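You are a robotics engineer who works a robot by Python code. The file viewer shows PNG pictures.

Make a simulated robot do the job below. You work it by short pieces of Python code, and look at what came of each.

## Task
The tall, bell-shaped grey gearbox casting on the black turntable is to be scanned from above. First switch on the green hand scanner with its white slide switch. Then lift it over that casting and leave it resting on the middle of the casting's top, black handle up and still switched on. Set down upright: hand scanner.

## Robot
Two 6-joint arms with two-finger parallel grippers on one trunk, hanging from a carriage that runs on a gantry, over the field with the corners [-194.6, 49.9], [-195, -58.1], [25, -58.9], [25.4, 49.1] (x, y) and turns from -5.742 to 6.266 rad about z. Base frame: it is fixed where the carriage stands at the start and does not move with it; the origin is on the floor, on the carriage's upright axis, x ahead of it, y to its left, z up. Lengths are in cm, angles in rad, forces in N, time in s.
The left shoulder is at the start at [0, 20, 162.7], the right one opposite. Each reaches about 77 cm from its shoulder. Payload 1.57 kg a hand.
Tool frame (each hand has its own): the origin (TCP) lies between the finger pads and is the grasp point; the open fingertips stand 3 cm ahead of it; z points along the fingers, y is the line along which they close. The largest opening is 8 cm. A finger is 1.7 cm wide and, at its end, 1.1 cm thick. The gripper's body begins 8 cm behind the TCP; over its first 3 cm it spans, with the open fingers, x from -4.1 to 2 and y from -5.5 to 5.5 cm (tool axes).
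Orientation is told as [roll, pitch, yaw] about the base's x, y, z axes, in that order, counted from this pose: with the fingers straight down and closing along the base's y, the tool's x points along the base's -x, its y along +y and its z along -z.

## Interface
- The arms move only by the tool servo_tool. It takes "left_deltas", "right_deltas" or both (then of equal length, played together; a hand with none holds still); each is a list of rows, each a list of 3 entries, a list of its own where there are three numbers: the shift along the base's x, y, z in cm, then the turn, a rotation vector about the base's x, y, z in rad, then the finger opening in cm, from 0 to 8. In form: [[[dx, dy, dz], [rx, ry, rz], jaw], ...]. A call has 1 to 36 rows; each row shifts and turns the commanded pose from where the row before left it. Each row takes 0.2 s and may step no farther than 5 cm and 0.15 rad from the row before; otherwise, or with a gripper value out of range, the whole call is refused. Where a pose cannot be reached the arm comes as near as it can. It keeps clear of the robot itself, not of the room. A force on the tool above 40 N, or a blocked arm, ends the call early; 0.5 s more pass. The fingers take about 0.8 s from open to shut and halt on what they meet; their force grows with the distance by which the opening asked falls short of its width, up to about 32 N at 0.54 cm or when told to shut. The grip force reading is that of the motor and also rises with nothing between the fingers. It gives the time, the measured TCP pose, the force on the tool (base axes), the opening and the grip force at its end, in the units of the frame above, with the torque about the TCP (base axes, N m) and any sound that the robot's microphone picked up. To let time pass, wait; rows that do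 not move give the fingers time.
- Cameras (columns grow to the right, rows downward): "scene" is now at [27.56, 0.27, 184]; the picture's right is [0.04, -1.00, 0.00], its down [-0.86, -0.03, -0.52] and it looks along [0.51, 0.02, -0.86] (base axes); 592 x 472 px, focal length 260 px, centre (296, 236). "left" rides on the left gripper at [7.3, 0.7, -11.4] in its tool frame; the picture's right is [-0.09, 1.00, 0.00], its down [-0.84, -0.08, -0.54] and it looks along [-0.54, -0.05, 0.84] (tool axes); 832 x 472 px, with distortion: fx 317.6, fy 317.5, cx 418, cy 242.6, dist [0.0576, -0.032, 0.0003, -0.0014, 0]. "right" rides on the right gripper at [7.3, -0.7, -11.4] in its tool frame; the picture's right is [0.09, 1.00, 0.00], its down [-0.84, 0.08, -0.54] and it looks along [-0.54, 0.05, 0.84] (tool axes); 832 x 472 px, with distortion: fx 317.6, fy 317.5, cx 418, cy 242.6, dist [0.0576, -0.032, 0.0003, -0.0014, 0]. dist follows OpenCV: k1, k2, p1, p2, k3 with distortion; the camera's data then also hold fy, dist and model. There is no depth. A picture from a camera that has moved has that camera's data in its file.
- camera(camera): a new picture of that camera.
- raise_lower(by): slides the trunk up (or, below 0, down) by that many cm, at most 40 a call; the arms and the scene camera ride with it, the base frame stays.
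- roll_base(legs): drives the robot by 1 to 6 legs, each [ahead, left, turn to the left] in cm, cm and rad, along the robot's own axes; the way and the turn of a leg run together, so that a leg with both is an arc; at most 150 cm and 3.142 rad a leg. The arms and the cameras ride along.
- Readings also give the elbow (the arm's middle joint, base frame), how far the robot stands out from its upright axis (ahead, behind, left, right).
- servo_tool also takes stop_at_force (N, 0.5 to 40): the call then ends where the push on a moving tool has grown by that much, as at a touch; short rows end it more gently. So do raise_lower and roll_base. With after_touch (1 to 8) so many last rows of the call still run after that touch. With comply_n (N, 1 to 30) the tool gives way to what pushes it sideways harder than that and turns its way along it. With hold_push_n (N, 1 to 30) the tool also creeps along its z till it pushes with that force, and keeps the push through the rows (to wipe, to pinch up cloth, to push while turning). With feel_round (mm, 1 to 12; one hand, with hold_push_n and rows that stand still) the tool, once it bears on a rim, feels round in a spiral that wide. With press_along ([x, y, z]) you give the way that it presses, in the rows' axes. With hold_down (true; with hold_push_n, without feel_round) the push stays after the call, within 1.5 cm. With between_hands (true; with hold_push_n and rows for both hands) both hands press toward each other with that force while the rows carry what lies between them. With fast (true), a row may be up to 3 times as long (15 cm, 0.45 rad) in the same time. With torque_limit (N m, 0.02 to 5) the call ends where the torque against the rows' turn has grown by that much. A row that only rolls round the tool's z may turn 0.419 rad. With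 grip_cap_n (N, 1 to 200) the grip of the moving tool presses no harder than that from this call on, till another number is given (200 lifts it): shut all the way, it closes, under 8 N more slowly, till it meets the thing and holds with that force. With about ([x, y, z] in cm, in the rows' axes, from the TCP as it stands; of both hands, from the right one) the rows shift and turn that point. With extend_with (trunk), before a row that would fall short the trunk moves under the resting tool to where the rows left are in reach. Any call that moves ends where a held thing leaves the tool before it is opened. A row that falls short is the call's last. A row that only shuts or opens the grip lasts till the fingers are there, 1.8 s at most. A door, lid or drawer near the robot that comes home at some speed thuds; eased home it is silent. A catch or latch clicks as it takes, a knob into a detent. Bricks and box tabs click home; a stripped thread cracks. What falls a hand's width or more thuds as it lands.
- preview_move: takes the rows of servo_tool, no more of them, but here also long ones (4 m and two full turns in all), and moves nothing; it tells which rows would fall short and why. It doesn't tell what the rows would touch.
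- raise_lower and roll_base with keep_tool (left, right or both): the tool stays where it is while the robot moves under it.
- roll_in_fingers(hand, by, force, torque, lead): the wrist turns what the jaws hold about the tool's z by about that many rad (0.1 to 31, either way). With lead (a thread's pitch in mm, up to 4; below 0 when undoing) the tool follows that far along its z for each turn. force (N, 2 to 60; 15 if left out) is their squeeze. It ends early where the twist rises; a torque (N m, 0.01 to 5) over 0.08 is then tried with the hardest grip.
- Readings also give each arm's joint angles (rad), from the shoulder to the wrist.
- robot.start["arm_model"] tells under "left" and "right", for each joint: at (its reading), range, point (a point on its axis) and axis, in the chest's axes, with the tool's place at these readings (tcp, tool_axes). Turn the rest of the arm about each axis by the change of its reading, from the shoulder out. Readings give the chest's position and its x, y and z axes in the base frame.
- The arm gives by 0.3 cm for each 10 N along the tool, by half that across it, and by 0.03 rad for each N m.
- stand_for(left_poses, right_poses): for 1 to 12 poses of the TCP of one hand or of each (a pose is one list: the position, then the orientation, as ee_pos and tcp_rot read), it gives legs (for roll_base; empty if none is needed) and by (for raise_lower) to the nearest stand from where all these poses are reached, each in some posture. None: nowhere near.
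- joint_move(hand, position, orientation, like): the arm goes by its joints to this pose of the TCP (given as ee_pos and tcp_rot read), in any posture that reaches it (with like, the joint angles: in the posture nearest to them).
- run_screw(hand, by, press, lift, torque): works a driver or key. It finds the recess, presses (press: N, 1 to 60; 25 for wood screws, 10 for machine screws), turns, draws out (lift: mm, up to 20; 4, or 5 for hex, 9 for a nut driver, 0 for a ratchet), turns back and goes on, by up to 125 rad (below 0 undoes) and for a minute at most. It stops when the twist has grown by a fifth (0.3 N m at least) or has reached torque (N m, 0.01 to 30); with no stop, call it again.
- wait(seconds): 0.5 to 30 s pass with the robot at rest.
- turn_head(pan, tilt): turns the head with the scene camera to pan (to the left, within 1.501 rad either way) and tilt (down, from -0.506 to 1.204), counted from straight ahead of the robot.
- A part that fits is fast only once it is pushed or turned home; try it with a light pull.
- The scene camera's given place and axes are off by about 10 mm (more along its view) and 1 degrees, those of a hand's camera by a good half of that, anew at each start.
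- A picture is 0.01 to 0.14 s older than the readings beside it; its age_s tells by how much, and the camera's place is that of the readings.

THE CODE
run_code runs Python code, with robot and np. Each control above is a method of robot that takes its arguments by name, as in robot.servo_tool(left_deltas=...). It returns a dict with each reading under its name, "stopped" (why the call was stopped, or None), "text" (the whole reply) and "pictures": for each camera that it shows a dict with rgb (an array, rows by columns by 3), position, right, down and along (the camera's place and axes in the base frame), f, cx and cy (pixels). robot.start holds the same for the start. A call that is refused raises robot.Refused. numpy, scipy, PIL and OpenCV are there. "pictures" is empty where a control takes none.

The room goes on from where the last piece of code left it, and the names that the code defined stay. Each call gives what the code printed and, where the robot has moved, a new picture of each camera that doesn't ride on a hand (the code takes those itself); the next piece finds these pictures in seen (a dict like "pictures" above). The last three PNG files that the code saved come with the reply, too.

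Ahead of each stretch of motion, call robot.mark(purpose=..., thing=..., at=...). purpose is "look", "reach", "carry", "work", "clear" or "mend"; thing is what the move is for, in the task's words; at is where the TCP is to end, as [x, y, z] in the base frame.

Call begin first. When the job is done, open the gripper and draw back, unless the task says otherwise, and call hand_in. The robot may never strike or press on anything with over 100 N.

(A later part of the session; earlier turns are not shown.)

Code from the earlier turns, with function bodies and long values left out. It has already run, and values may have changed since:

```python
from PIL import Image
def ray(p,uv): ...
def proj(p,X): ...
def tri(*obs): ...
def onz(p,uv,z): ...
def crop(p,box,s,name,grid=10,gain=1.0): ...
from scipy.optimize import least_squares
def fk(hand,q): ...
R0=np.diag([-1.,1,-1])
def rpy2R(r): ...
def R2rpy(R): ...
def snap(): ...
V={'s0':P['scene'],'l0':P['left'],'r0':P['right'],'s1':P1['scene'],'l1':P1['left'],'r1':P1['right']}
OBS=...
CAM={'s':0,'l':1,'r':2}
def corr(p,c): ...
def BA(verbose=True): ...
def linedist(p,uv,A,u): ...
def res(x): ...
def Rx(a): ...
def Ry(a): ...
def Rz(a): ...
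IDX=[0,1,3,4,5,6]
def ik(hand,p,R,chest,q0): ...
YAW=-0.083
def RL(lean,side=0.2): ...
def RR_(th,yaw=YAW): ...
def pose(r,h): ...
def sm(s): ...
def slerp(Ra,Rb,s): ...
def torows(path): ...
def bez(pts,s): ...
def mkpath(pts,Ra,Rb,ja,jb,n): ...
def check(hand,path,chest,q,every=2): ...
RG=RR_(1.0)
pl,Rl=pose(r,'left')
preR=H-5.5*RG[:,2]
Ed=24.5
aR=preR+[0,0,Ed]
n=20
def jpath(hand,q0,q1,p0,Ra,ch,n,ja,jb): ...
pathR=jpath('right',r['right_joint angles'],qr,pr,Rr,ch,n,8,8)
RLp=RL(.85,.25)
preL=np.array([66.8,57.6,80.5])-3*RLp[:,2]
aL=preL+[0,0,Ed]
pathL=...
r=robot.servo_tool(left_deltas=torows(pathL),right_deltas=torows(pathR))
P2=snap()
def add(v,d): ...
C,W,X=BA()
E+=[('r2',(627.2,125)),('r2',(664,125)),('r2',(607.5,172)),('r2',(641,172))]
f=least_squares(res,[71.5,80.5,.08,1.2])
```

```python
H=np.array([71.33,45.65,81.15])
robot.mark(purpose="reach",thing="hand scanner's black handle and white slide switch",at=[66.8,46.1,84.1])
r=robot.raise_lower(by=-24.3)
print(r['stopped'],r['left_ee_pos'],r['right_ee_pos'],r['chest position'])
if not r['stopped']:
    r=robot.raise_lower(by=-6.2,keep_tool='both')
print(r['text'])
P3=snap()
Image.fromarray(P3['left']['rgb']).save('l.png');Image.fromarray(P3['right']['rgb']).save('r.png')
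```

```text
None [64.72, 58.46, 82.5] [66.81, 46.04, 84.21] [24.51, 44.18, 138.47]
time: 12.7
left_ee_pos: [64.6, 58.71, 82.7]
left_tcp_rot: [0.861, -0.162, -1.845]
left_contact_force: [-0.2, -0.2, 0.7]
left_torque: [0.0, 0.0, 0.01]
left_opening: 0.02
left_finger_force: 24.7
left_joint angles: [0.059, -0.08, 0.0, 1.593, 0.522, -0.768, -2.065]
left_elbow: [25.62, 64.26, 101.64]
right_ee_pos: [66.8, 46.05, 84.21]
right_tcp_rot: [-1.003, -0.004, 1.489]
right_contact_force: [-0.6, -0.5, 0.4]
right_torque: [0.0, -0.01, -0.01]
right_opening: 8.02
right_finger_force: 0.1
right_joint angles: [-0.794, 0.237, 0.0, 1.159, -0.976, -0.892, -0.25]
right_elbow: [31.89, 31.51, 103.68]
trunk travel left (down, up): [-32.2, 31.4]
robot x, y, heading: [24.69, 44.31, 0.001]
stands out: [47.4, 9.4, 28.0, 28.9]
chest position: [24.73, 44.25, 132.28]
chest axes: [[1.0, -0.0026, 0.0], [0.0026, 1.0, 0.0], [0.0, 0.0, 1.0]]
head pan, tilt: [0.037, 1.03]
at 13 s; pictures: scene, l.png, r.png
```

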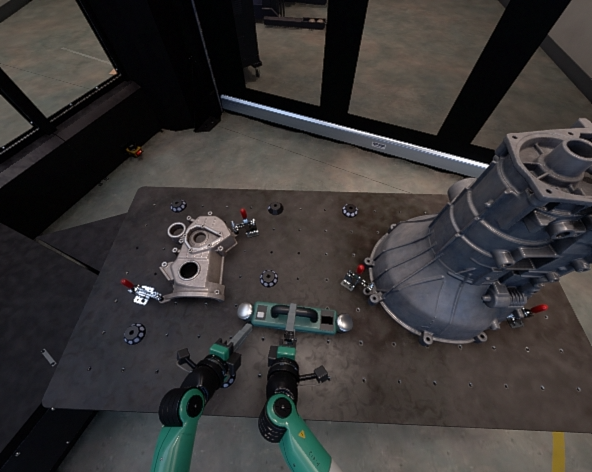

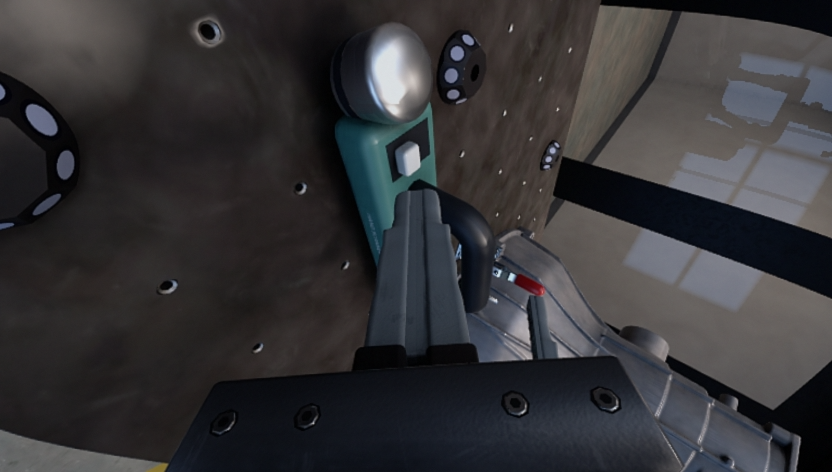

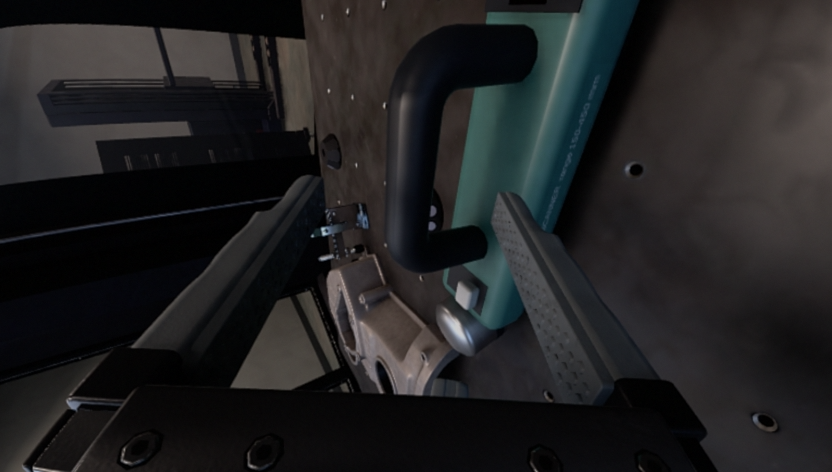

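```python
V['l3']=P3['left'];V['r3']=P3['right'];V['s3']=P3['scene']
for v in ('l3','r3','s3'):
    w=corr(V[v],C[CAM[v[0]]]);print(v,{k:proj(w,X[k]).round(1).tolist() for k in X if v=='s3' or not k.startswith(('h_','boss'))})
crop(P3['left'],(360,110,460,210),10,'l.png',10,1.7)
crop(P3['right'],(370,10,670,340),3.5,'r.png',20,1.9)
crop(P3['scene'],(500,110,592,210),10,'a.png',10,1.3)
```

```text
l3 {'slider': [411.4, 160.3], 'pl_nr': [392.1, 182.2], 'pl_nl': [384.9, 145.9], 'pl_fr': [429.0, 153.5], 'pl_fl': [426.2, 117.2], 'dome1': [-33.4, 172.5], 'dome2': [474.4, 71.8], 't1': [299.0, 188.3], 't2': [344.3, 264.9], 't3': [165.0, 287.9], 't4': [255.8, 347.4], 't5': [205.5, 32.7]}
r3 {'slider': [464.3, 295.7], 'pl_nr': [489.0, 286.9], 'pl_nl': [481.1, 316.2], 'pl_fr': [452.9, 256.6], 'pl_fl': [447.8, 283.4], 'dome1': [668.3, 543.9], 'dome2': [412.4, 213.3], 't1': [583.0, 307.1], 't2': [636.0, 170.8], 't3': [766.4, 422.3], 't4': [890.9, 249.7], 't5': [549.5, 397.4]}
s3 {'slider': [259.9, 313.3], 'pl_nr': [264.4, 318.9], 'pl_nl': [254.6, 317.9], 'pl_fr': [266.7, 304.8], 'pl_fl': [257.3, 303.6], 'dome1': [222.8, 373.8], 'dome2': [267.6, 275.4], 'boss': [580.8, 147.1], 'h_fl': [513.3, 136.2], 'h_fr': [569.5, 132.3], 'h_nl': [547.4, 189.9], 'h_nr': [617.2, 204.3], 'h_nr2': [639.0, 195.0], 'h_r': [611.7, 155.5], 't1': [262.6, 337.7], 't2': [294.9, 338.7], 't3': [259.2, 374.3], 't4': [293.6, 375.6], 't5': [230.4, 336.8]}
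at 13 s; pictures: l.png, r.png, a.png
```

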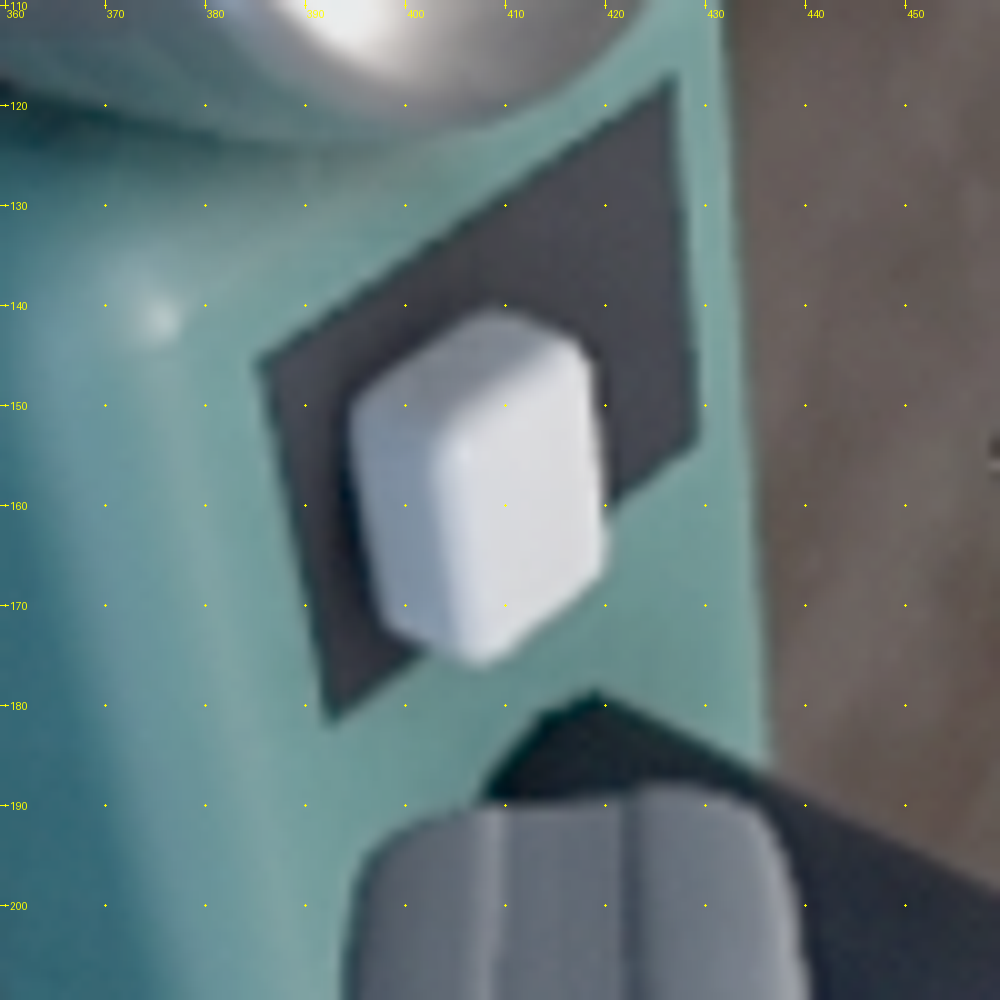

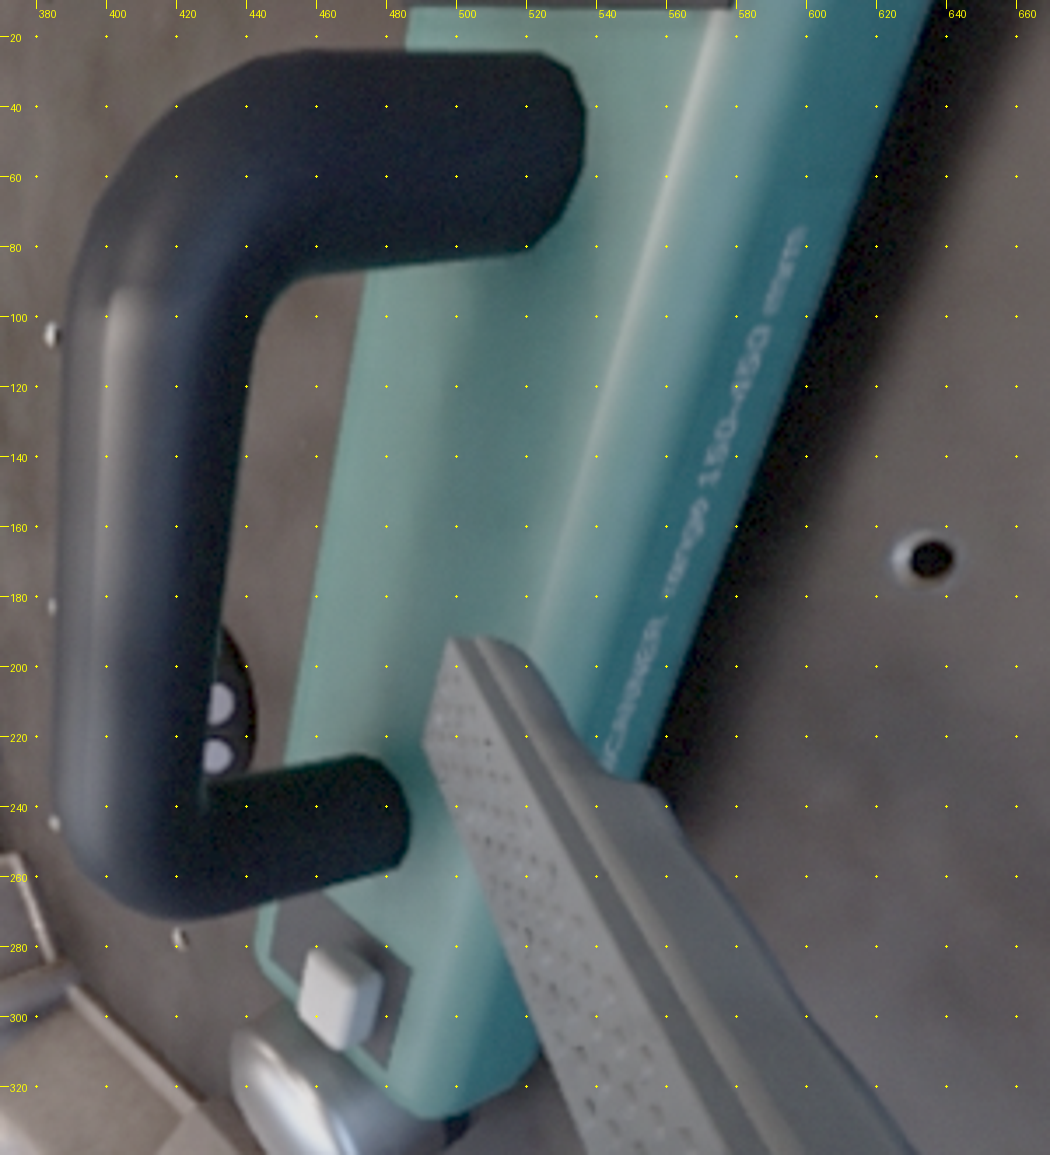

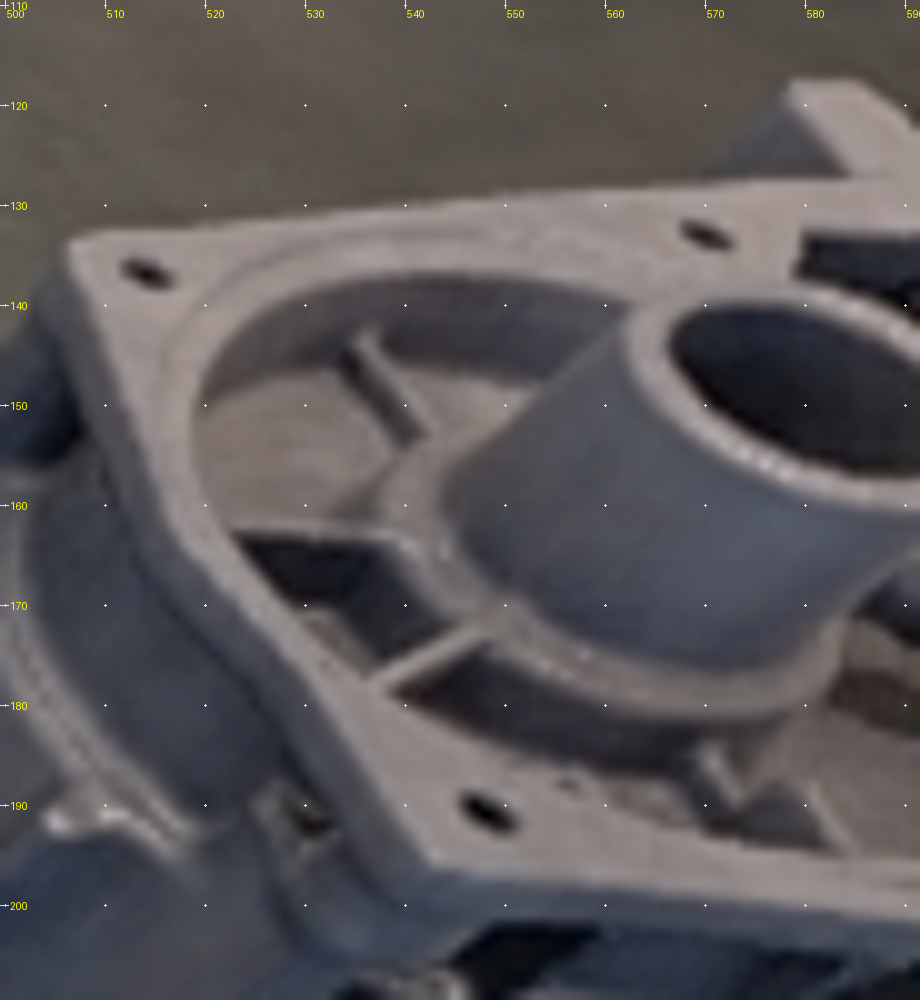

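```python
add('l3',{'slider':(411.5,160),'pl_nr':(392.3,182.4),'pl_nl':(385,145.8),'pl_fr':(429.4,153.6),'pl_fl':(427,116.6),'t1':(300.5,188.3)})
add('r3',{'slider':(462.6,295),'pl_nr':(487.3,286.3),'pl_nl':(479.7,315.3),'pl_fl':(446.4,282.7),'t2':(634,169.5),'t3':(764.5,422.3)})
add('s3',{'h_fl':(514.2,136.8),'h_fr':(570.1,133),'h_nl':(548.3,190.6)})
C,W,X=BA()
E3=[('r3',(387.8,110)),('r3',(441.6,110)),('r3',(385.6,180)),('r3',(433,180)),('r3',(384.3,230)),('r3',(427.3,230))]
E=E+E3+E3
f=least_squares(res,[71.5,80.5,.08,1.2]);print('handle',f.x,f.x[2],f.fun.round(2))
for nm,E2,g in (('postL',[('r1',(419,268)),('r1',(437.4,268)),('l1',(330,183)),('l1',(347.5,185)),('r3',(455,228)),('r3',(455,265.3))],[71.9,51]),('postR',[('r1',(332,257)),('r1',(351.6,257)),('l1',(248,185)),('l1',(267.5,187)),('r3',(490,24.3)),('r3',(490,84))],[71,39])):
    g=least_squares(lambda x:[linedist(W[v],uv,np.array([x[0],x[1],77]),np.array([0,0,1.]))-x[2] for v,uv in E2],g+[1.2]);print(nm,g.x,g.fun.round(2))
pl,Rl=pose(r,'left');pr,Rr=pose(r,'right')
for t in ([.85,0,3],[.85,1.1,3],[.85,-1.1,3]): print(t,proj(W['l3'],pl+Rl@t))
for t in ([.85,4,3],[-.85,4,3],[.85,-4,3],[-.85,-4,3]): print(t,proj(W['r3'],pr+Rr@t))
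for uv in [(403.5,152.5),(418.5,143),(420.3,166.3),(406.3,177)]: print(onz(W['l3'],uv,X['slider'][2]))
```

```text
[[ 0.3  -0.33 -1.33 -0.   -0.    0.  ]
 [-0.07  0.1  -0.69 -0.01  0.    0.01]
 [ 0.3   0.29  0.83 -0.    0.    0.  ]] 21.54079020311577
slider [71.3  55.74 75.92] [0.1  0.07 0.14] {'s0': 0.1, 'l0': 0.1, 's1': 0.1, 'l1': 0.3, 'r1': 0.2, 'l2': 0.2, 'r2': 0.1, 'l3': 0.2, 'r3': 0.1}
pl_nr [69.9  54.34 74.93] [0.1  0.07 0.14] {'l1': 0.3, 'r1': 0.1, 's1': 0.3, 'l2': 0.2, 'r2': 0.3, 'l3': 0.3, 'r3': 0.1}
pl_nl [70.12 57.33 74.94] [0.1  0.07 0.14] {'l1': 0.1, 'r1': 0.1, 's1': 0.2, 'l2': 0.3, 'r2': 0.3, 'l3': 0.2, 'r3': 0.1}
pl_fr [74.19 54.03 74.97] [0.11 0.07 0.15] {'l1': 0.1, 'r1': 0.1, 's1': 0.4, 'l2': 0.2, 'l3': 0.1}
pl_fl [74.5  56.98 74.94] [0.11 0.07 0.14] {'l1': 0.1, 'r1': 0.3, 's1': 0.1, 'l2': 0.2, 'r2': 0.2, 'l3': 0.4, 'r3': 0.1}
dome1 [55.09 65.01 72.06] [0.1  0.08 0.17] {'s1': 0.5, 'l1': 0.1, 'r1': 0.4, 'r0': 0.3, 's0': 0.6, 'r2': 0.1}
dome2 [85.06 54.99 72.06] [0.14 0.08 0.18] {'s1': 0.5, 'l1': 0.1, 'r1': 0.1, 's0': 0.2, 'l2': 0.2, 'r2': 0.2}
boss [ 87.07  -0.93 125.94] [0.36 0.27 0.53] {'s0': 0.0, 's1': 0.0}
h_fl [ 93.5    5.12 122.85] [0.32 0.27 0.5 ] {'s0': 0.0, 's1': 0.1, 's3': 0.1}
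h_fr [ 94.82  -5.65 122.9 ] [0.36 0.29 0.54] {'s0': 0.1, 's1': 0.1, 's3': 0.0}
h_nl [ 80.52   4.86 122.89] [0.32 0.24 0.48] {'s0': 0.0, 's1': 0.1, 's3': 0.0}
h_nr [ 77.92  -4.48 122.89] [0.35 0.26 0.52] {'s0': 0.0, 's1': 0.0}
h_nr2 [ 79.8   -8.84 122.98] [0.36 0.27 0.54] {'s0': 0.0, 's1': 0.0}
h_r [ 88.82  -9.99 122.85] [0.38 0.29 0.57] {'s0': 0.1, 's1': 0.1}
t1 [65.4  54.99 69.95] [0.1  0.07 0.15] {'s1': 0.2, 'r1': 0.3, 's0': 0.3, 'l0': 0.2, 'r0': 0.2, 'l1': 0.2, 'l2': 0.5, 'r2': 0.2, 'l3': 0.4}
t2 [65.42 45.01 69.9 ] [0.11 0.07 0.17] {'s1': 0.4, 'r1': 0.0, 's0': 0.3, 'l0': 0.2, 'l1': 0.0, 'r2': 0.2, 'r3': 0.1}
t3 [55.39 55.01 69.91] [0.1  0.07 0.16] {'l1': 0.2, 'r1': 0.3, 'r0': 0.1, 'r3': 0.0}
t4 [55.39 45.07 69.84] [0.11 0.07 0.16] {'l1': 0.3, 'r1': 0.2, 'r0': 0.2}
t5 [65.33 64.98 70.01] [0.13 0.09 0.17] {'l1': 0.0, 'r0': 0.0, 'l0': 0.0}
handle [71.27 81.17  0.08  1.26] 0.07943142270320072 [ 0.05 -0.05  0.01 -0.03  0.01  0.02 -0.02  0.01 -0.08 -0.08 -0.11 -0.07  0.1  -0.01  0.04  0.    0.03  0.01  0.02  0.01 -0.    0.04  0.03  0.01  0.02  0.01
 -0.    0.04]
postL [71.89 51.45  1.26] [-0.01  0.03 -0.01 -0.02  0.02 -0.  ]
postR [70.93 39.78  1.23] [ 0.03 -0.08 -0.03  0.03 -0.01  0.06]
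[0.85, 0, 3] [417.96 190.57]
[0.85, 1.1, 3] [439.74 188.58]
[0.85, -1.1, 3] [396.32 192.52]
[0.85, 4, 3] [492.35 188.48]
[-0.85, 4, 3] [484.72 220.08]
[0.85, -4, 3] [319.52 173.09]
[-0.85, -4, 3] [322.27 206.68]
[70.7  56.76 75.92]
[72.24 56.53 75.92]
[72.02 54.68 75.92]
[70.46 54.84 75.92]
at 13 s; pictures: none, as the robot has not moved
```

```python
YAW=-0.08
H=np.array([71.42,45.62,81.27]);RG=RR_(1.0,YAW)
RLw=RL(.58,.2);tip0=np.array([68.9,55.75,76.0]);wL=tip0-3*RLw[:,2]
n=9
pathL=mkpath([pl,wL+[-.8,.3,2],wL],Rl,RLw,0,0,n)
pathR=[(p,R,8-3.5*i/n) for i,(p,R,j) in enumerate(mkpath([pr,H],Rr,RG,8,8,n))]
check('left',pathL,r['chest position'],r['left_joint angles'],3);check('right',pathR,r['chest position'],r['right_joint angles'],3)
pv=robot.preview_move(left_deltas=torows(pathL),right_deltas=torows(pathR))['text'];print(pv)
if pv.startswith('every'):
    robot.mark(purpose="reach",thing="hand scanner's black handle and white slide switch",at=H.round(1).tolist())
    r=robot.servo_tool(left_deltas=torows(pathL),right_deltas=torows(pathR));print(r['text']);print(wL,R2rpy(RLw))
    P4=snap()
    crop(P4['left'],(330,110,510,270),6,'l.png',10,1.7)
    crop(P4['right'],(200,0,640,400),2.5,'r.png',20,1.7)
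```

```text
left 0 [64.6  58.71 82.7 ] [ 0.06 -0.08  1.6   0.52 -0.77 -2.07] 0.0
left 3 [65.53 57.82 81.55] [ 0.01 -0.02  1.53  0.42 -0.8  -1.94] 0.0
left 6 [66.85 56.74 79.51] [-0.06  0.09  1.39  0.3  -0.86 -1.79] 0.0
left 9 [67.34 56.47 78.46] [-0.07  0.16  1.3   0.26 -0.9  -1.74] 0.0
right 0 [66.8  46.05 84.21] [-0.79  0.23  1.17 -0.97 -0.89 -0.26] 0.0
right 3 [68.   45.94 83.45] [-0.76  0.27  1.07 -1.   -0.84 -0.22] 0.0
right 6 [70.22 45.73 82.03] [-0.71  0.37  0.85 -1.1  -0.74 -0.1 ] 0.0
right 9 [71.42 45.62 81.27] [-0.69  0.45  0.69 -1.19 -0.68  0.01] 0.0
every row is in reach
time: 14.9
left_ee_pos: [67.07, 56.42, 78.19]
left_tcp_rot: [0.595, -0.167, -1.766]
left_contact_force: [0.1, 0.1, -0.1]
left_torque: [0.0, -0.03, 0.01]
left_opening: 0.02
left_finger_force: 25.0
left_joint angles: [-0.066, 0.155, 0.0, 1.292, 0.274, -0.881, -1.759]
left_elbow: [32.5, 63.36, 102.6]
right_ee_pos: [71.16, 45.6, 81.1]
right_tcp_rot: [-0.998, -0.002, 1.486]
right_contact_force: [-0.2, -0.7, -0.3]
right_torque: [-0.02, 0.01, 0.0]
right_opening: 4.55
right_finger_force: 0.1
right_joint angles: [-0.695, 0.459, 0.0, 0.661, -1.204, -0.682, 0.028]
right_elbow: [37.39, 34.63, 106.55]
left joints allow a turn about the tool's z of: [1.222, -4.712]
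right joints allow a turn about the tool's z of: [2.967, -2.967]
trunk travel left (down, up): [-32.2, 31.4]
robot x, y, heading: [24.69, 44.31, 0.001]
stands out: [51.0, 9.4, 26.7, 28.8]
chest position: [24.73, 44.25, 132.29]
chest axes: [[1.0, -0.0026, -0.0001], [0.0026, 1.0, 0.0], [0.0001, 0.0, 1.0]]
head pan, tilt: [0.037, 1.03]
[67.34 56.47 78.46] [ 0.59 -0.17 -1.76]
at 15 s; pictures: scene, l.png, r.png
```

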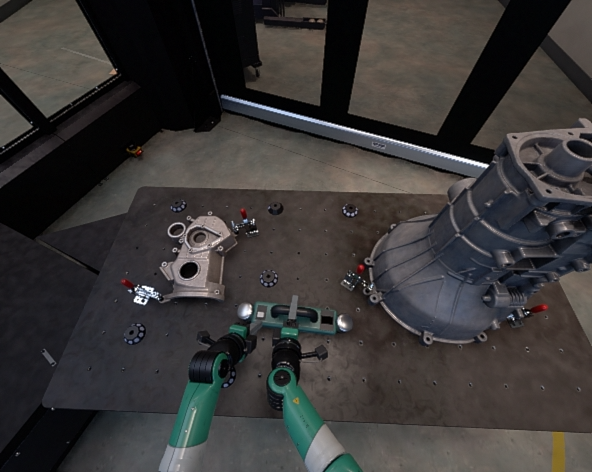

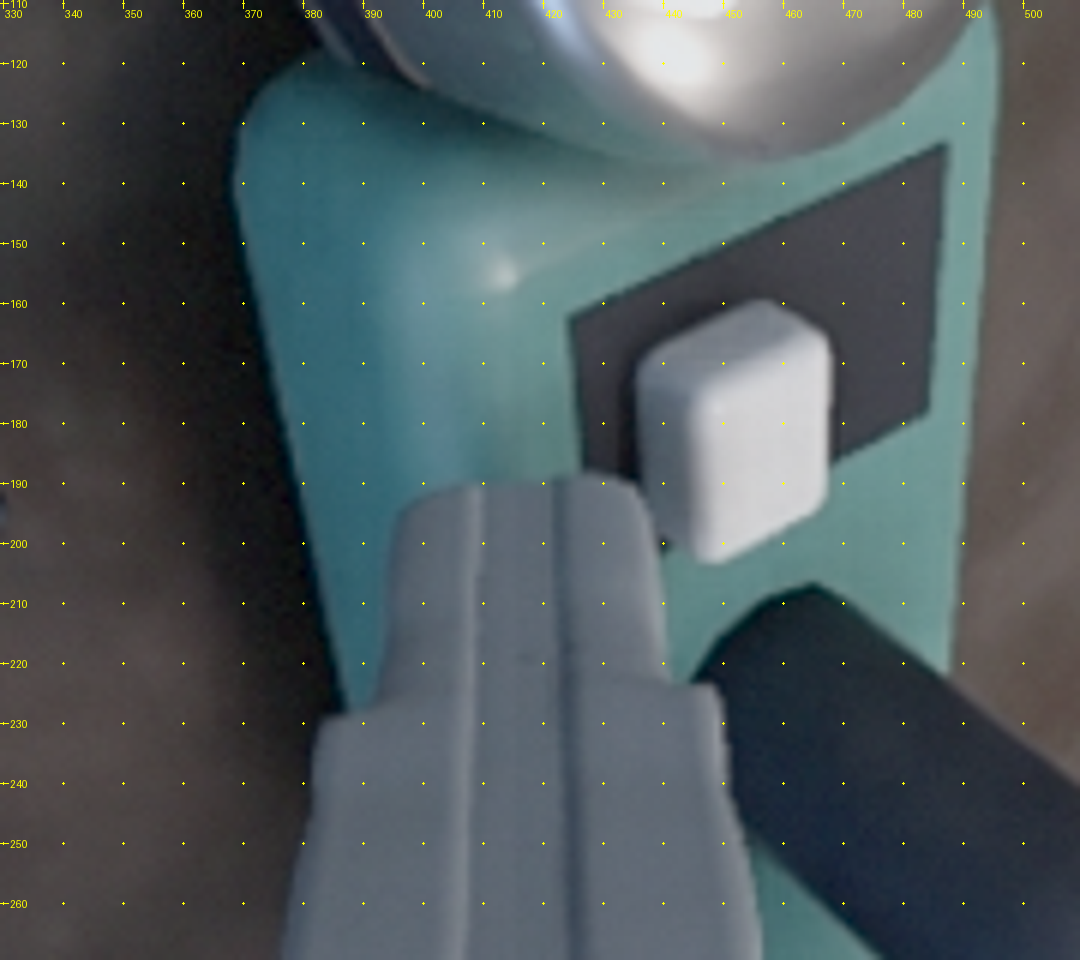

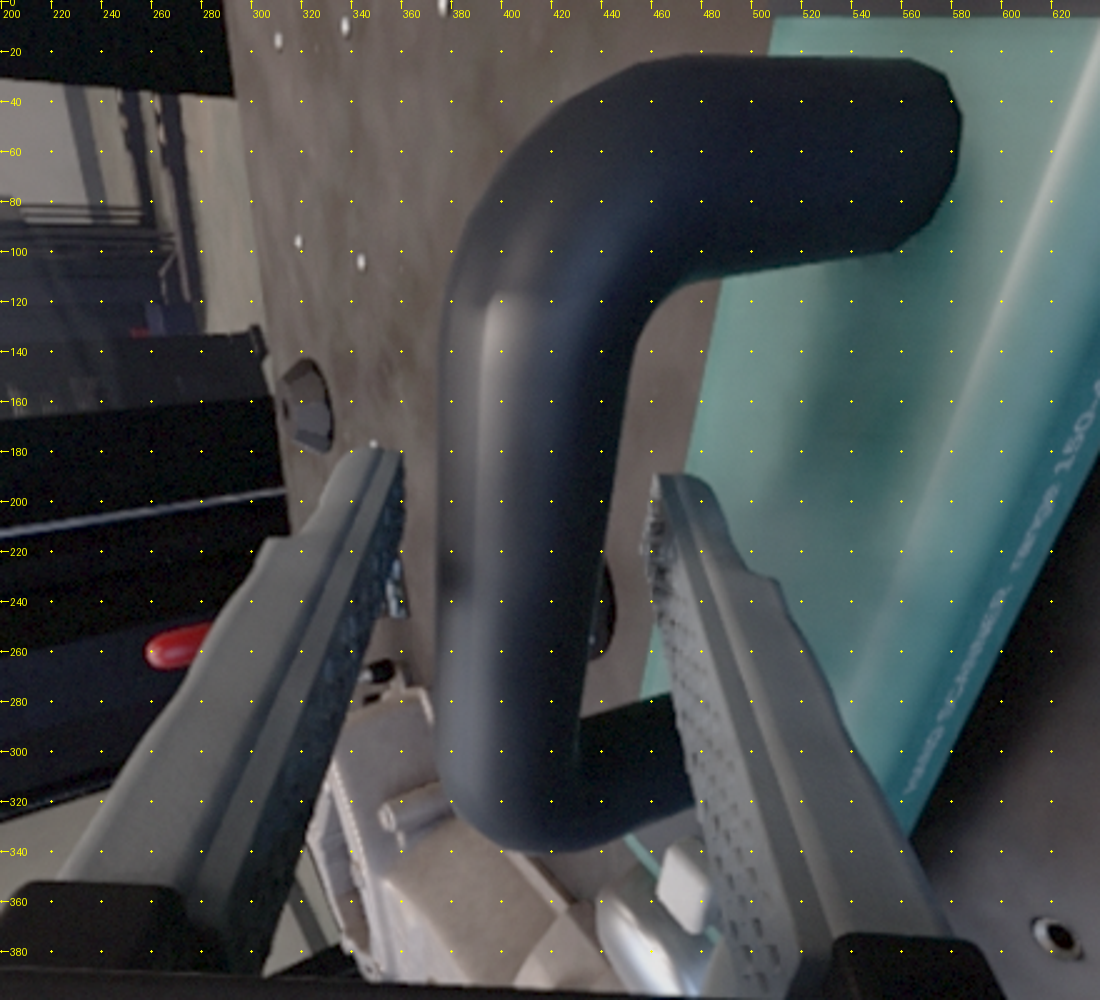

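```python
def locate(p,cam,obs):
    w=corr(p,C[cam])
    def rs(d):
        q=dict(w);q['position']=w['position']+d
        return np.concatenate([(proj(q,X[k])-uv)/.4 for k,uv in obs.items()]+[d/.2])
    g=least_squares(rs,np.zeros(3));q=dict(w);q['position']=w['position']+g.x
    return g.x,q,g.fun
pl,Rl=pose(r,'left')
d,w,fun=locate(P4['left'],1,{'pl_nl':(424,162.2),'pl_fl':(487.6,132.8),'pl_fr':(484.4,178.3),'slider':(456.5,184)})
print(d,fun);tip=pl+d+3*Rl[:,2];print('tip',tip,'low corner',pl+d+Rl@[.85,-1.1,3])
o,dd=ray(w,(415.5,189.3));e=pl+d+Rl@[.85,0,3];print(e,o+dd*((e-o)@dd))
```

```text
[ 0.04  0.03 -0.  ] [ 0.77  0.11  0.02 -0.76 -0.6  -0.62 -0.3   1.16  0.2   0.13 -0.  ]
tip [68.68 55.71 75.74] low corner [67.93 56.61 74.99]
[68.84 56.54 75.6 ] [68.96 56.62 75.59]
at 15 s; pictures: none, as the robot has not moved
```

```python
def brief(r):
    print('stopped',r['stopped'],[l for l in r['text'].split('\n') if 'sound' in l.lower() or 'click' in l.lower() or 'hear' in l.lower()])
    for h in ('left','right'): print(h,r[h+'_ee_pos'],r[h+'_tcp_rot'],'F',r[h+'_contact_force'],'T',r[h+'_torque'],'open',r[h+'_opening'],r[h+'_finger_force'])
Z=[0,0,0]
robot.mark(purpose="reach",thing="hand scanner's black handle",at=r['right_ee_pos'])
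r=robot.servo_tool(right_deltas=[[Z,Z,3.4],[Z,Z,2.6],[Z,Z,0]]);brief(r)
ux=Rz(YAW)@[1,0,0]
if not r['stopped'] and 2<r['right_opening']<2.8 and np.linalg.norm(r['right_contact_force'])<15:
    robot.mark(purpose="work",thing="white slide switch of the hand scanner",at=(pl+3.3*ux+[0,0,.25]).round(1).tolist())
    rows=[[(.3*ux+[0,0,.15]).tolist(),Z,0],[(.4*ux+[0,0,.1]).tolist(),Z,0],[(.4*ux).tolist(),Z,0]]+[[(.25*ux).tolist(),Z,0]]*6+[[(.14*ux).tolist(),Z,0]]*5
    r=robot.servo_tool(left_deltas=rows,stop_at_force=12);print(r['text'])
P5=snap()
crop(P5['left'],(330,110,510,270),6,'l.png',10,1.7)
crop(P5['scene'],(220,280,370,360),8,'a.png',10,1.3)
Image.fromarray(P5['right']['rgb']).save('r.png')
```

```text
stopped None []
left [67.1, 56.43, 78.19] [0.596, -0.167, -1.767] F [-0.6, -0.8, 0.2] T [-0.02, 0.0, 0.0] open 0.02 25.4
right [71.29, 45.61, 81.21] [-0.999, -0.003, 1.486] F [-0.1, 0.3, 0.5] T [-0.1, 0.06, 0.02] open 2.68 31.3
time: 19.8
left_ee_pos: [70.48, 56.18, 78.33]
left_tcp_rot: [0.59, -0.167, -1.765]
left_contact_force: [-6.1, 0.9, 3.6]
left_torque: [0.01, 0.05, 0.03]
left_opening: 0.02
left_finger_force: 24.4
left_joint angles: [-0.072, 0.279, 0.0, 1.126, 0.278, -0.845, -1.766]
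left_elbow: [36.07, 63.36, 104.3]
right_ee_pos: [71.29, 45.59, 81.21]
right_tcp_rot: [-0.999, -0.004, 1.477]
right_contact_force: [1.2, 0.8, 0.2]
right_torque: [0.15, 0.17, -0.26]
right_opening: 2.68
right_finger_force: 31.5
right_joint angles: [-0.693, 0.466, 0.0, 0.654, -1.204, -0.686, 0.037]
right_elbow: [37.15, 34.66, 106.71]
left joints allow a turn about the tool's z of: [1.222, -4.712]
trunk travel left (down, up): [-32.2, 31.4]
robot x, y, heading: [24.69, 44.31, 0.001]
stands out: [50.6, 9.4, 26.7, 28.8]
chest position: [24.7, 44.27, 132.29]
chest axes: [[1.0, -0.0026, -0.0004], [0.0026, 1.0, 0.0002], [0.0004, -0.0002, 1.0]]
head pan, tilt: [0.037, 1.03]
heard: click
at 20 s; pictures: scene, l.png, a.png, r.png
```

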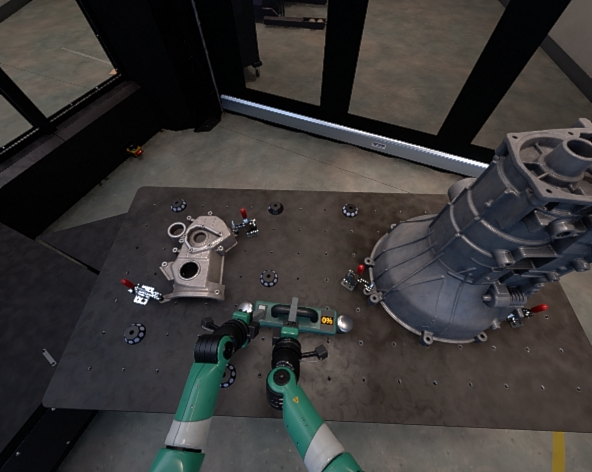

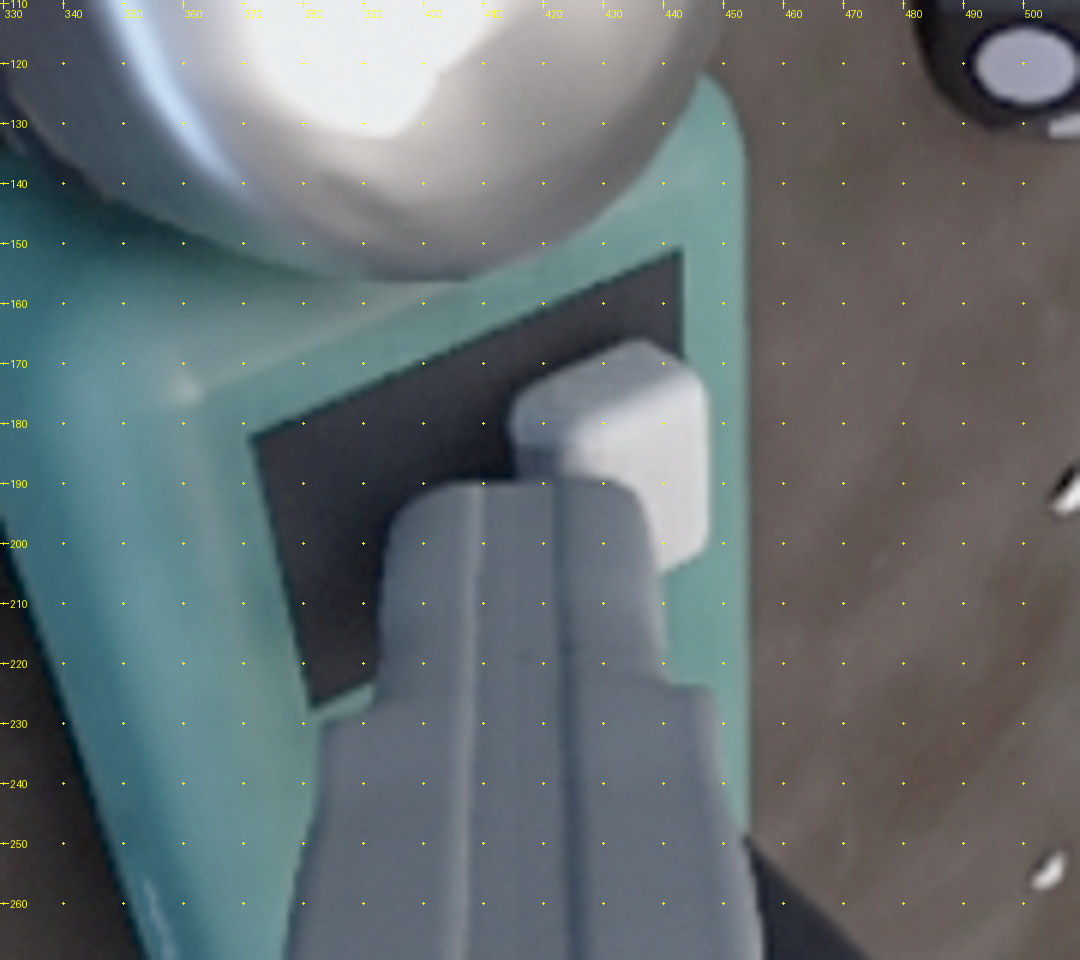

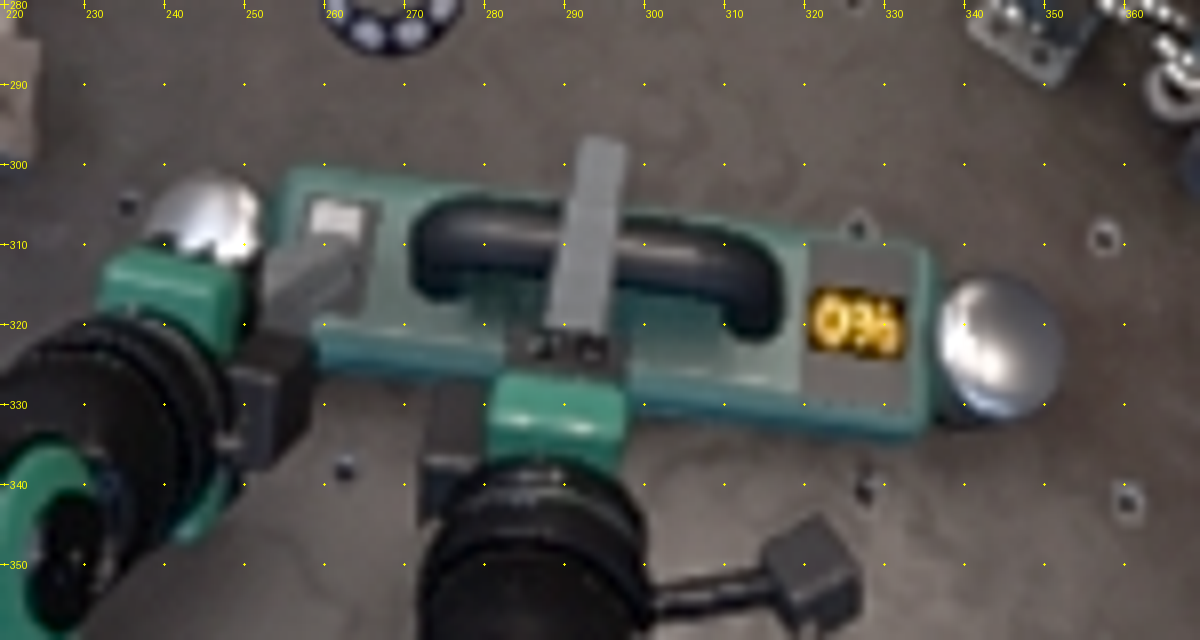

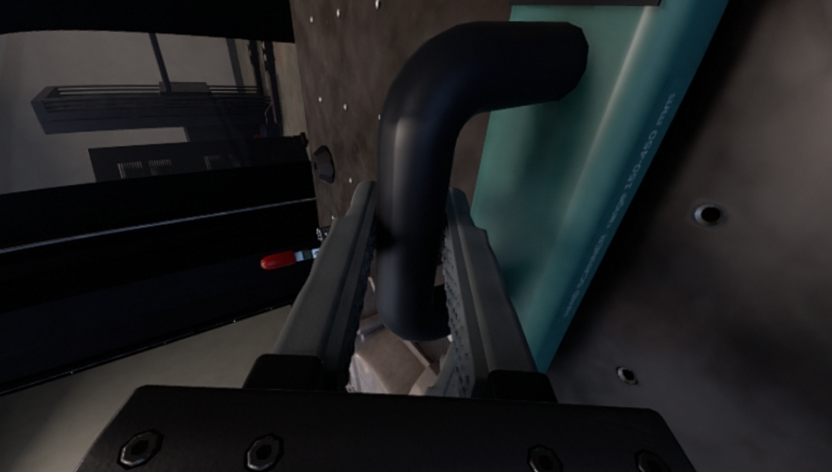

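```python
def camat(p_ref,pose_ref,pose_new,cam):
    w=corr(p_ref,C[cam]);D=pose_new[1]@pose_ref[1].T;q=dict(w)
    q['position']=pose_new[0]+D@(w['position']-pose_ref[0])
    for k in ('right','down','along'): q[k]=D@w[k]
    return q
pl,Rl=pose(r,'left');pr,Rr=pose(r,'right');ch=np.array(r['chest position'])
for p in ([61,61,86],[60,63,86]):
  for lean,side,yaw in ((.9,.2,0),(.9,.3,-.2),(.95,.4,-.2),(.95,.3,-.4),(1.0,.25,-.5)):
    R=Rz(yaw)@RL(lean,side);q,e=ik('left',np.array(p,float),R,ch,r['left_joint angles'])
    w=camat(P5['left'],(pl,Rl),(np.array(p)+[0,0,31.2],R),1)
    print(p,lean,side,yaw,q[IDX],round(e,2),w['position'],proj(w,X['boss']))
```

```text
[61, 61, 86] 0.9 0.2 0 [ 0.13 -0.24  1.85  0.51 -0.82 -2.08] 0.0 [ 54.05  71.45 124.16] [563.76 365.83]
[61, 61, 86] 0.9 0.3 -0.2 [ 0.27 -0.18  1.72  0.83 -0.96 -2.51] 2.11 [ 57.32  73.35 123.52] [584.73 281.36]
[61, 61, 86] 0.95 0.4 -0.2 [ 0.3  -0.16  1.65  0.97 -0.96 -2.65] 3.2 [ 58.15  74.03 122.5 ] [571.68 249.05]
[61, 61, 86] 0.95 0.3 -0.4 [ 0.28 -0.15  1.63  0.96 -0.96 -2.75] 4.47 [ 59.57  73.98 123.16] [602.55 219.32]
[61, 61, 86] 1.0 0.25 -0.5 [ 0.29 -0.14  1.6   1.02 -0.96 -2.87] 4.83 [ 60.    74.06 123.08] [603.43 197.37]
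[60, 63, 86] 0.9 0.2 0 [ 0.24 -0.26  1.87  0.6  -0.87 -2.21] 0.0 [ 53.05  73.45 124.16] [563.68 365.36]
[60, 63, 86] 0.9 0.3 -0.2 [ 0.33 -0.21  1.74  0.86 -0.96 -2.57] 2.96 [ 56.32  75.35 123.52] [584.8  280.49]
[60, 63, 86] 0.95 0.4 -0.2 [ 0.36 -0.19  1.66  0.98 -0.96 -2.7 ] 4.14 [ 57.15  76.03 122.5 ] [571.69 248.05]
[60, 63, 86] 0.95 0.3 -0.4 [ 0.34 -0.18  1.65  0.97 -0.96 -2.79] 5.4 [ 58.57  75.98 123.16] [602.69 218.13]
[60, 63, 86] 1.0 0.25 -0.5 [ 0.35 -0.17  1.62  1.02 -0.96 -2.9 ] 5.79 [ 59.    76.06 123.08] [603.51 196.1 ]
at 20 s; pictures: none, as the robot has not moved
```

```python
Rw=Rz(-.14)@RL(.9,.2);pw=np.array([62,59.8,85.])
pathL=mkpath([pl,pl+[-4,.4,2.2],pw],Rl,Rw,0,0,9)
check('left',pathL,ch,r['left_joint angles'],3)
print(proj(camat(P5['left'],(pl,Rl),(pw+[0,0,31.2],Rw),1),X['boss']))
pv=robot.preview_move(left_deltas=torows(pathL))['text'];print(pv)
if pv.startswith('every'):
    robot.mark(purpose="clear",thing="white slide switch of the hand scanner",at=pw.tolist())
    r=robot.servo_tool(left_deltas=torows(pathL));brief(r);r_pick=r
    P6=snap()
    crop(P6['scene'],(220,280,370,360),8,'a.png',10,1.3)
    if not r['stopped']:
        robot.mark(purpose="carry",thing="green hand scanner",at=[71.3,45.6,112.4])
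        r=robot.raise_lower(by=31.2);print(r['text'])
        P7=snap()
        Image.fromarray(P7['left']['rgb']).save('l.png');Image.fromarray(P7['right']['rgb']).save('r.png')
```

```text
left 0 [70.48 56.18 78.33] [-0.08  0.28  1.12  0.28 -0.84 -1.77] 0.0
left 3 [68.37 56.58 79.62] [-0.05  0.15  1.32  0.33 -0.84 -1.85] 0.0
left 6 [64.29 58.32 82.83] [ 0.06 -0.07  1.61  0.51 -0.85 -2.11] 0.0
left 9 [62.  59.8 85. ] [ 0.17 -0.17  1.75  0.66 -0.89 -2.3 ] 0.0
[586.69 330.25]
every row is in reach
stopped None []
left [62.2, 59.75, 85.26] [0.911, -0.123, -1.942] F [-0.4, -1.2, 0.1] T [-0.01, -0.04, 0.0] open 0.02 24.8
right [71.34, 45.57, 81.21] [-1.002, -0.004, 1.487] F [1.3, -0.2, 0.0] T [0.28, 0.12, -0.16] open 2.68 31.8
time: 26.5
left_ee_pos: [62.18, 59.82, 116.35]
left_tcp_rot: [0.909, -0.125, -1.943]
left_contact_force: [-0.8, -0.8, -0.6]
left_torque: [0.02, 0.02, 0.02]
left_opening: 0.02
left_finger_force: 25.0
left_joint angles: [0.176, -0.164, 0.0, 1.754, 0.653, -0.895, -2.285]
left_elbow: [23.12, 63.72, 132.82]
right_ee_pos: [71.19, 45.58, 112.33]
right_tcp_rot: [-0.999, 0.005, 1.491]
right_contact_force: [0.8, -0.2, -8.0]
right_torque: [0.0, 0.0, 0.01]
right_opening: 2.68
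right_finger_force: 31.2
right_joint angles: [-0.695, 0.454, 0.0, 0.67, -1.199, -0.682, 0.017]
right_elbow: [37.15, 34.49, 137.54]
trunk travel left (down, up): [-63.4, 0.2]
robot x, y, heading: [24.69, 44.31, 0.001]
stands out: [50.4, 9.4, 29.6, 28.8]
chest position: [24.48, 44.08, 163.49]
chest axes: [[1.0, -0.0026, -0.0004], [0.0026, 1.0, 0.0], [0.0004, 0.0, 1.0]]
head pan, tilt: [0.037, 1.03]
at 26 s; pictures: scene, a.png, l.png, r.png
```

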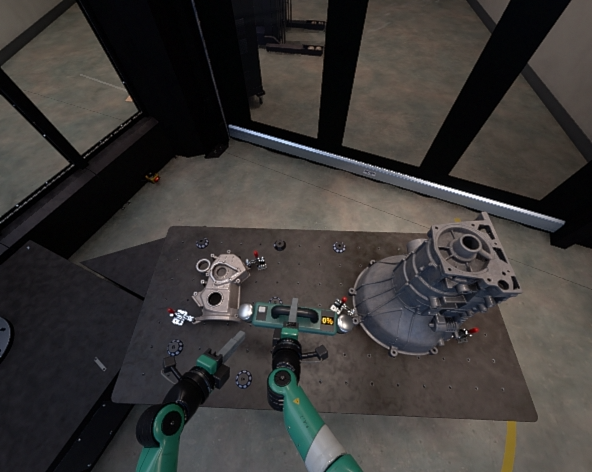

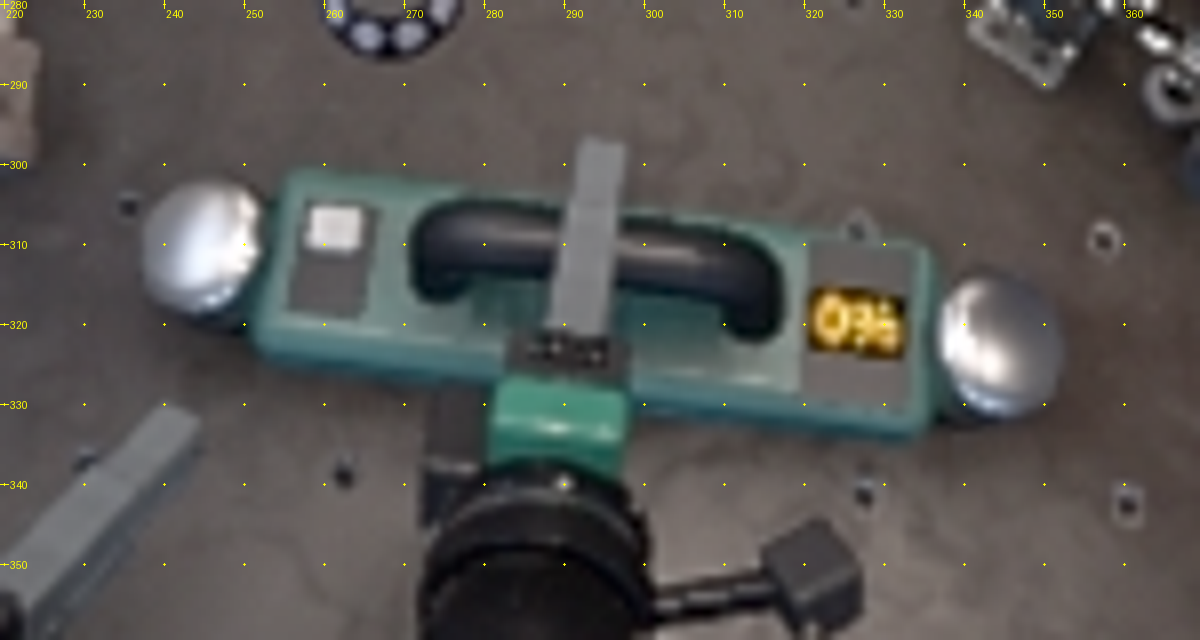

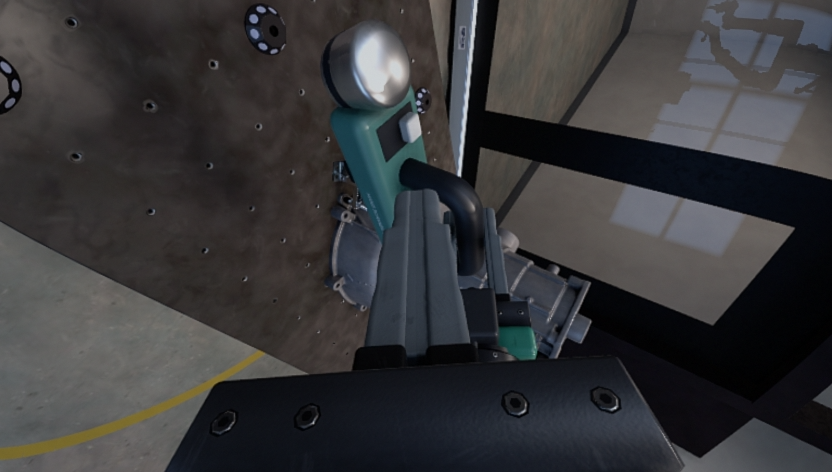

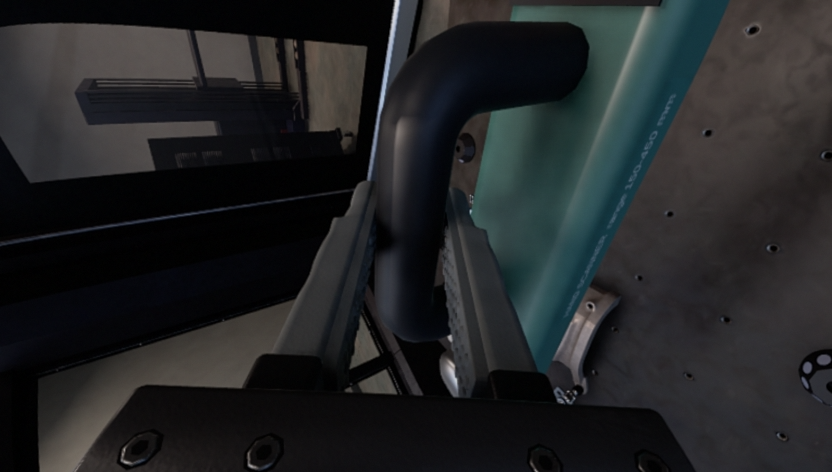

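```python
pr,Rr=pose(r,'right');ch=np.array(r['chest position']);sh=ch+[0.05,-19.96,0]
RG0=rpy2R(r_pick['right_tcp_rot'])
B=X['boss'].copy();azB=np.arctan2(B[1]-sh[1],B[0]-sh[0]);print(azB,np.linalg.norm((B-sh)[:2]))
dyaw=azB-(r_pick['right_tcp_rot'][2]-np.pi/2)
Rend=Rz(dyaw)@RG0
def sph(w): d=w-sh;c=np.linalg.norm(d);return np.array([c,np.arctan2(d[1],d[0]),np.arcsin(d[2]/c)])
def unsph(s): return sh+s[0]*np.array([np.cos(s[2])*np.cos(s[1]),np.cos(s[2])*np.sin(s[1]),np.sin(s[2])])
s0=sph(pr-22.5*Rr[:,2]);zt=153.0
s1=np.array([53.6,azB,np.arcsin((zt-22.5*Rend[2,2]-sh[2])/53.6)]);print(s0,s1)
n=28
pathR=[]
for i in range(n+1):
    s=sm(i/n);R=slerp(Rr,Rend,s**2)
    w=unsph(bez([s0,[53.2,.42,-.5],[53.4,.05,-.16],s1],s));pathR.append((w+22.5*R[:,2],R,0))
check('right',pathR,ch,r['right_joint angles'],2)
def clear(p,R):
    m=1e9
    for a in np.linspace(-18,18,13):
        x=p+a*R[:,0]+[0,0,-11.3];d=np.maximum(np.maximum([72,-14,60]-x,x-[102,11,126]),0);m=min(m,np.linalg.norm(d))
    return m
print('clearance',min(clear(p,R) for p,R,j in pathR),'step',max(np.linalg.norm(x[0]) for x in torows(pathR)))
print(robot.preview_move(right_deltas=torows(pathR))['text'])
```

```text
-0.3809940967312356 67.37262653986824
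[53.13  0.69 -0.82] [53.6  -0.38  0.03]
right 0 [ 71.19  45.58 112.33] [-0.69  0.46  0.65 -1.21 -0.68  0.03] 0.0
right 2 [ 71.89  45.59 112.84] [-0.68  0.48  0.65 -1.2  -0.67  0.01] 0.0
right 4 [ 73.86  45.5  114.32] [-0.64  0.52  0.65 -1.15 -0.66 -0.07] 0.0
right 6 [ 76.89  44.98 116.72] [-0.59  0.58  0.64 -1.07 -0.64 -0.19] 0.0
right 8 [ 80.67  43.63 119.96] [-0.52  0.66  0.64 -0.96 -0.63 -0.35] 0.0
right 10 [ 84.83  41.1  123.93] [-0.43  0.75  0.63 -0.82 -0.63 -0.54] 0.0
right 12 [ 88.85  37.16 128.44] [-0.33  0.86  0.62 -0.67 -0.64 -0.75] 0.0
right 14 [ 92.22  31.86 133.22] [-0.21  0.96  0.61 -0.52 -0.67 -0.95] 0.0
right 16 [ 94.54  25.53 137.94] [-0.1   1.06  0.6  -0.38 -0.71 -1.12] 0.0
right 18 [ 95.61  18.7  142.3 ] [ 0.02  1.14  0.59 -0.26 -0.76 -1.27] 0.0
right 20 [ 95.53  12.   146.06] [ 0.13  1.22  0.57 -0.17 -0.8  -1.38] 0.0
right 22 [ 94.62   6.05 149.06] [ 0.23  1.28  0.56 -0.09 -0.85 -1.46] 0.0
right 24 [ 93.37   1.34 151.23] [ 0.31  1.33  0.55 -0.04 -0.88 -1.52] 0.0
right 26 [ 92.31  -1.72 152.55] [ 0.36  1.35  0.55 -0.01 -0.9  -1.56] 0.0
right 28 [ 91.88  -2.81 153.  ] [ 0.38  1.36  0.55  0.   -0.91 -1.57] 0.0
clearance 0.06246599740372005 step 4.139948647201926
every row is in reach
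at 26 s; pictures: scene
```

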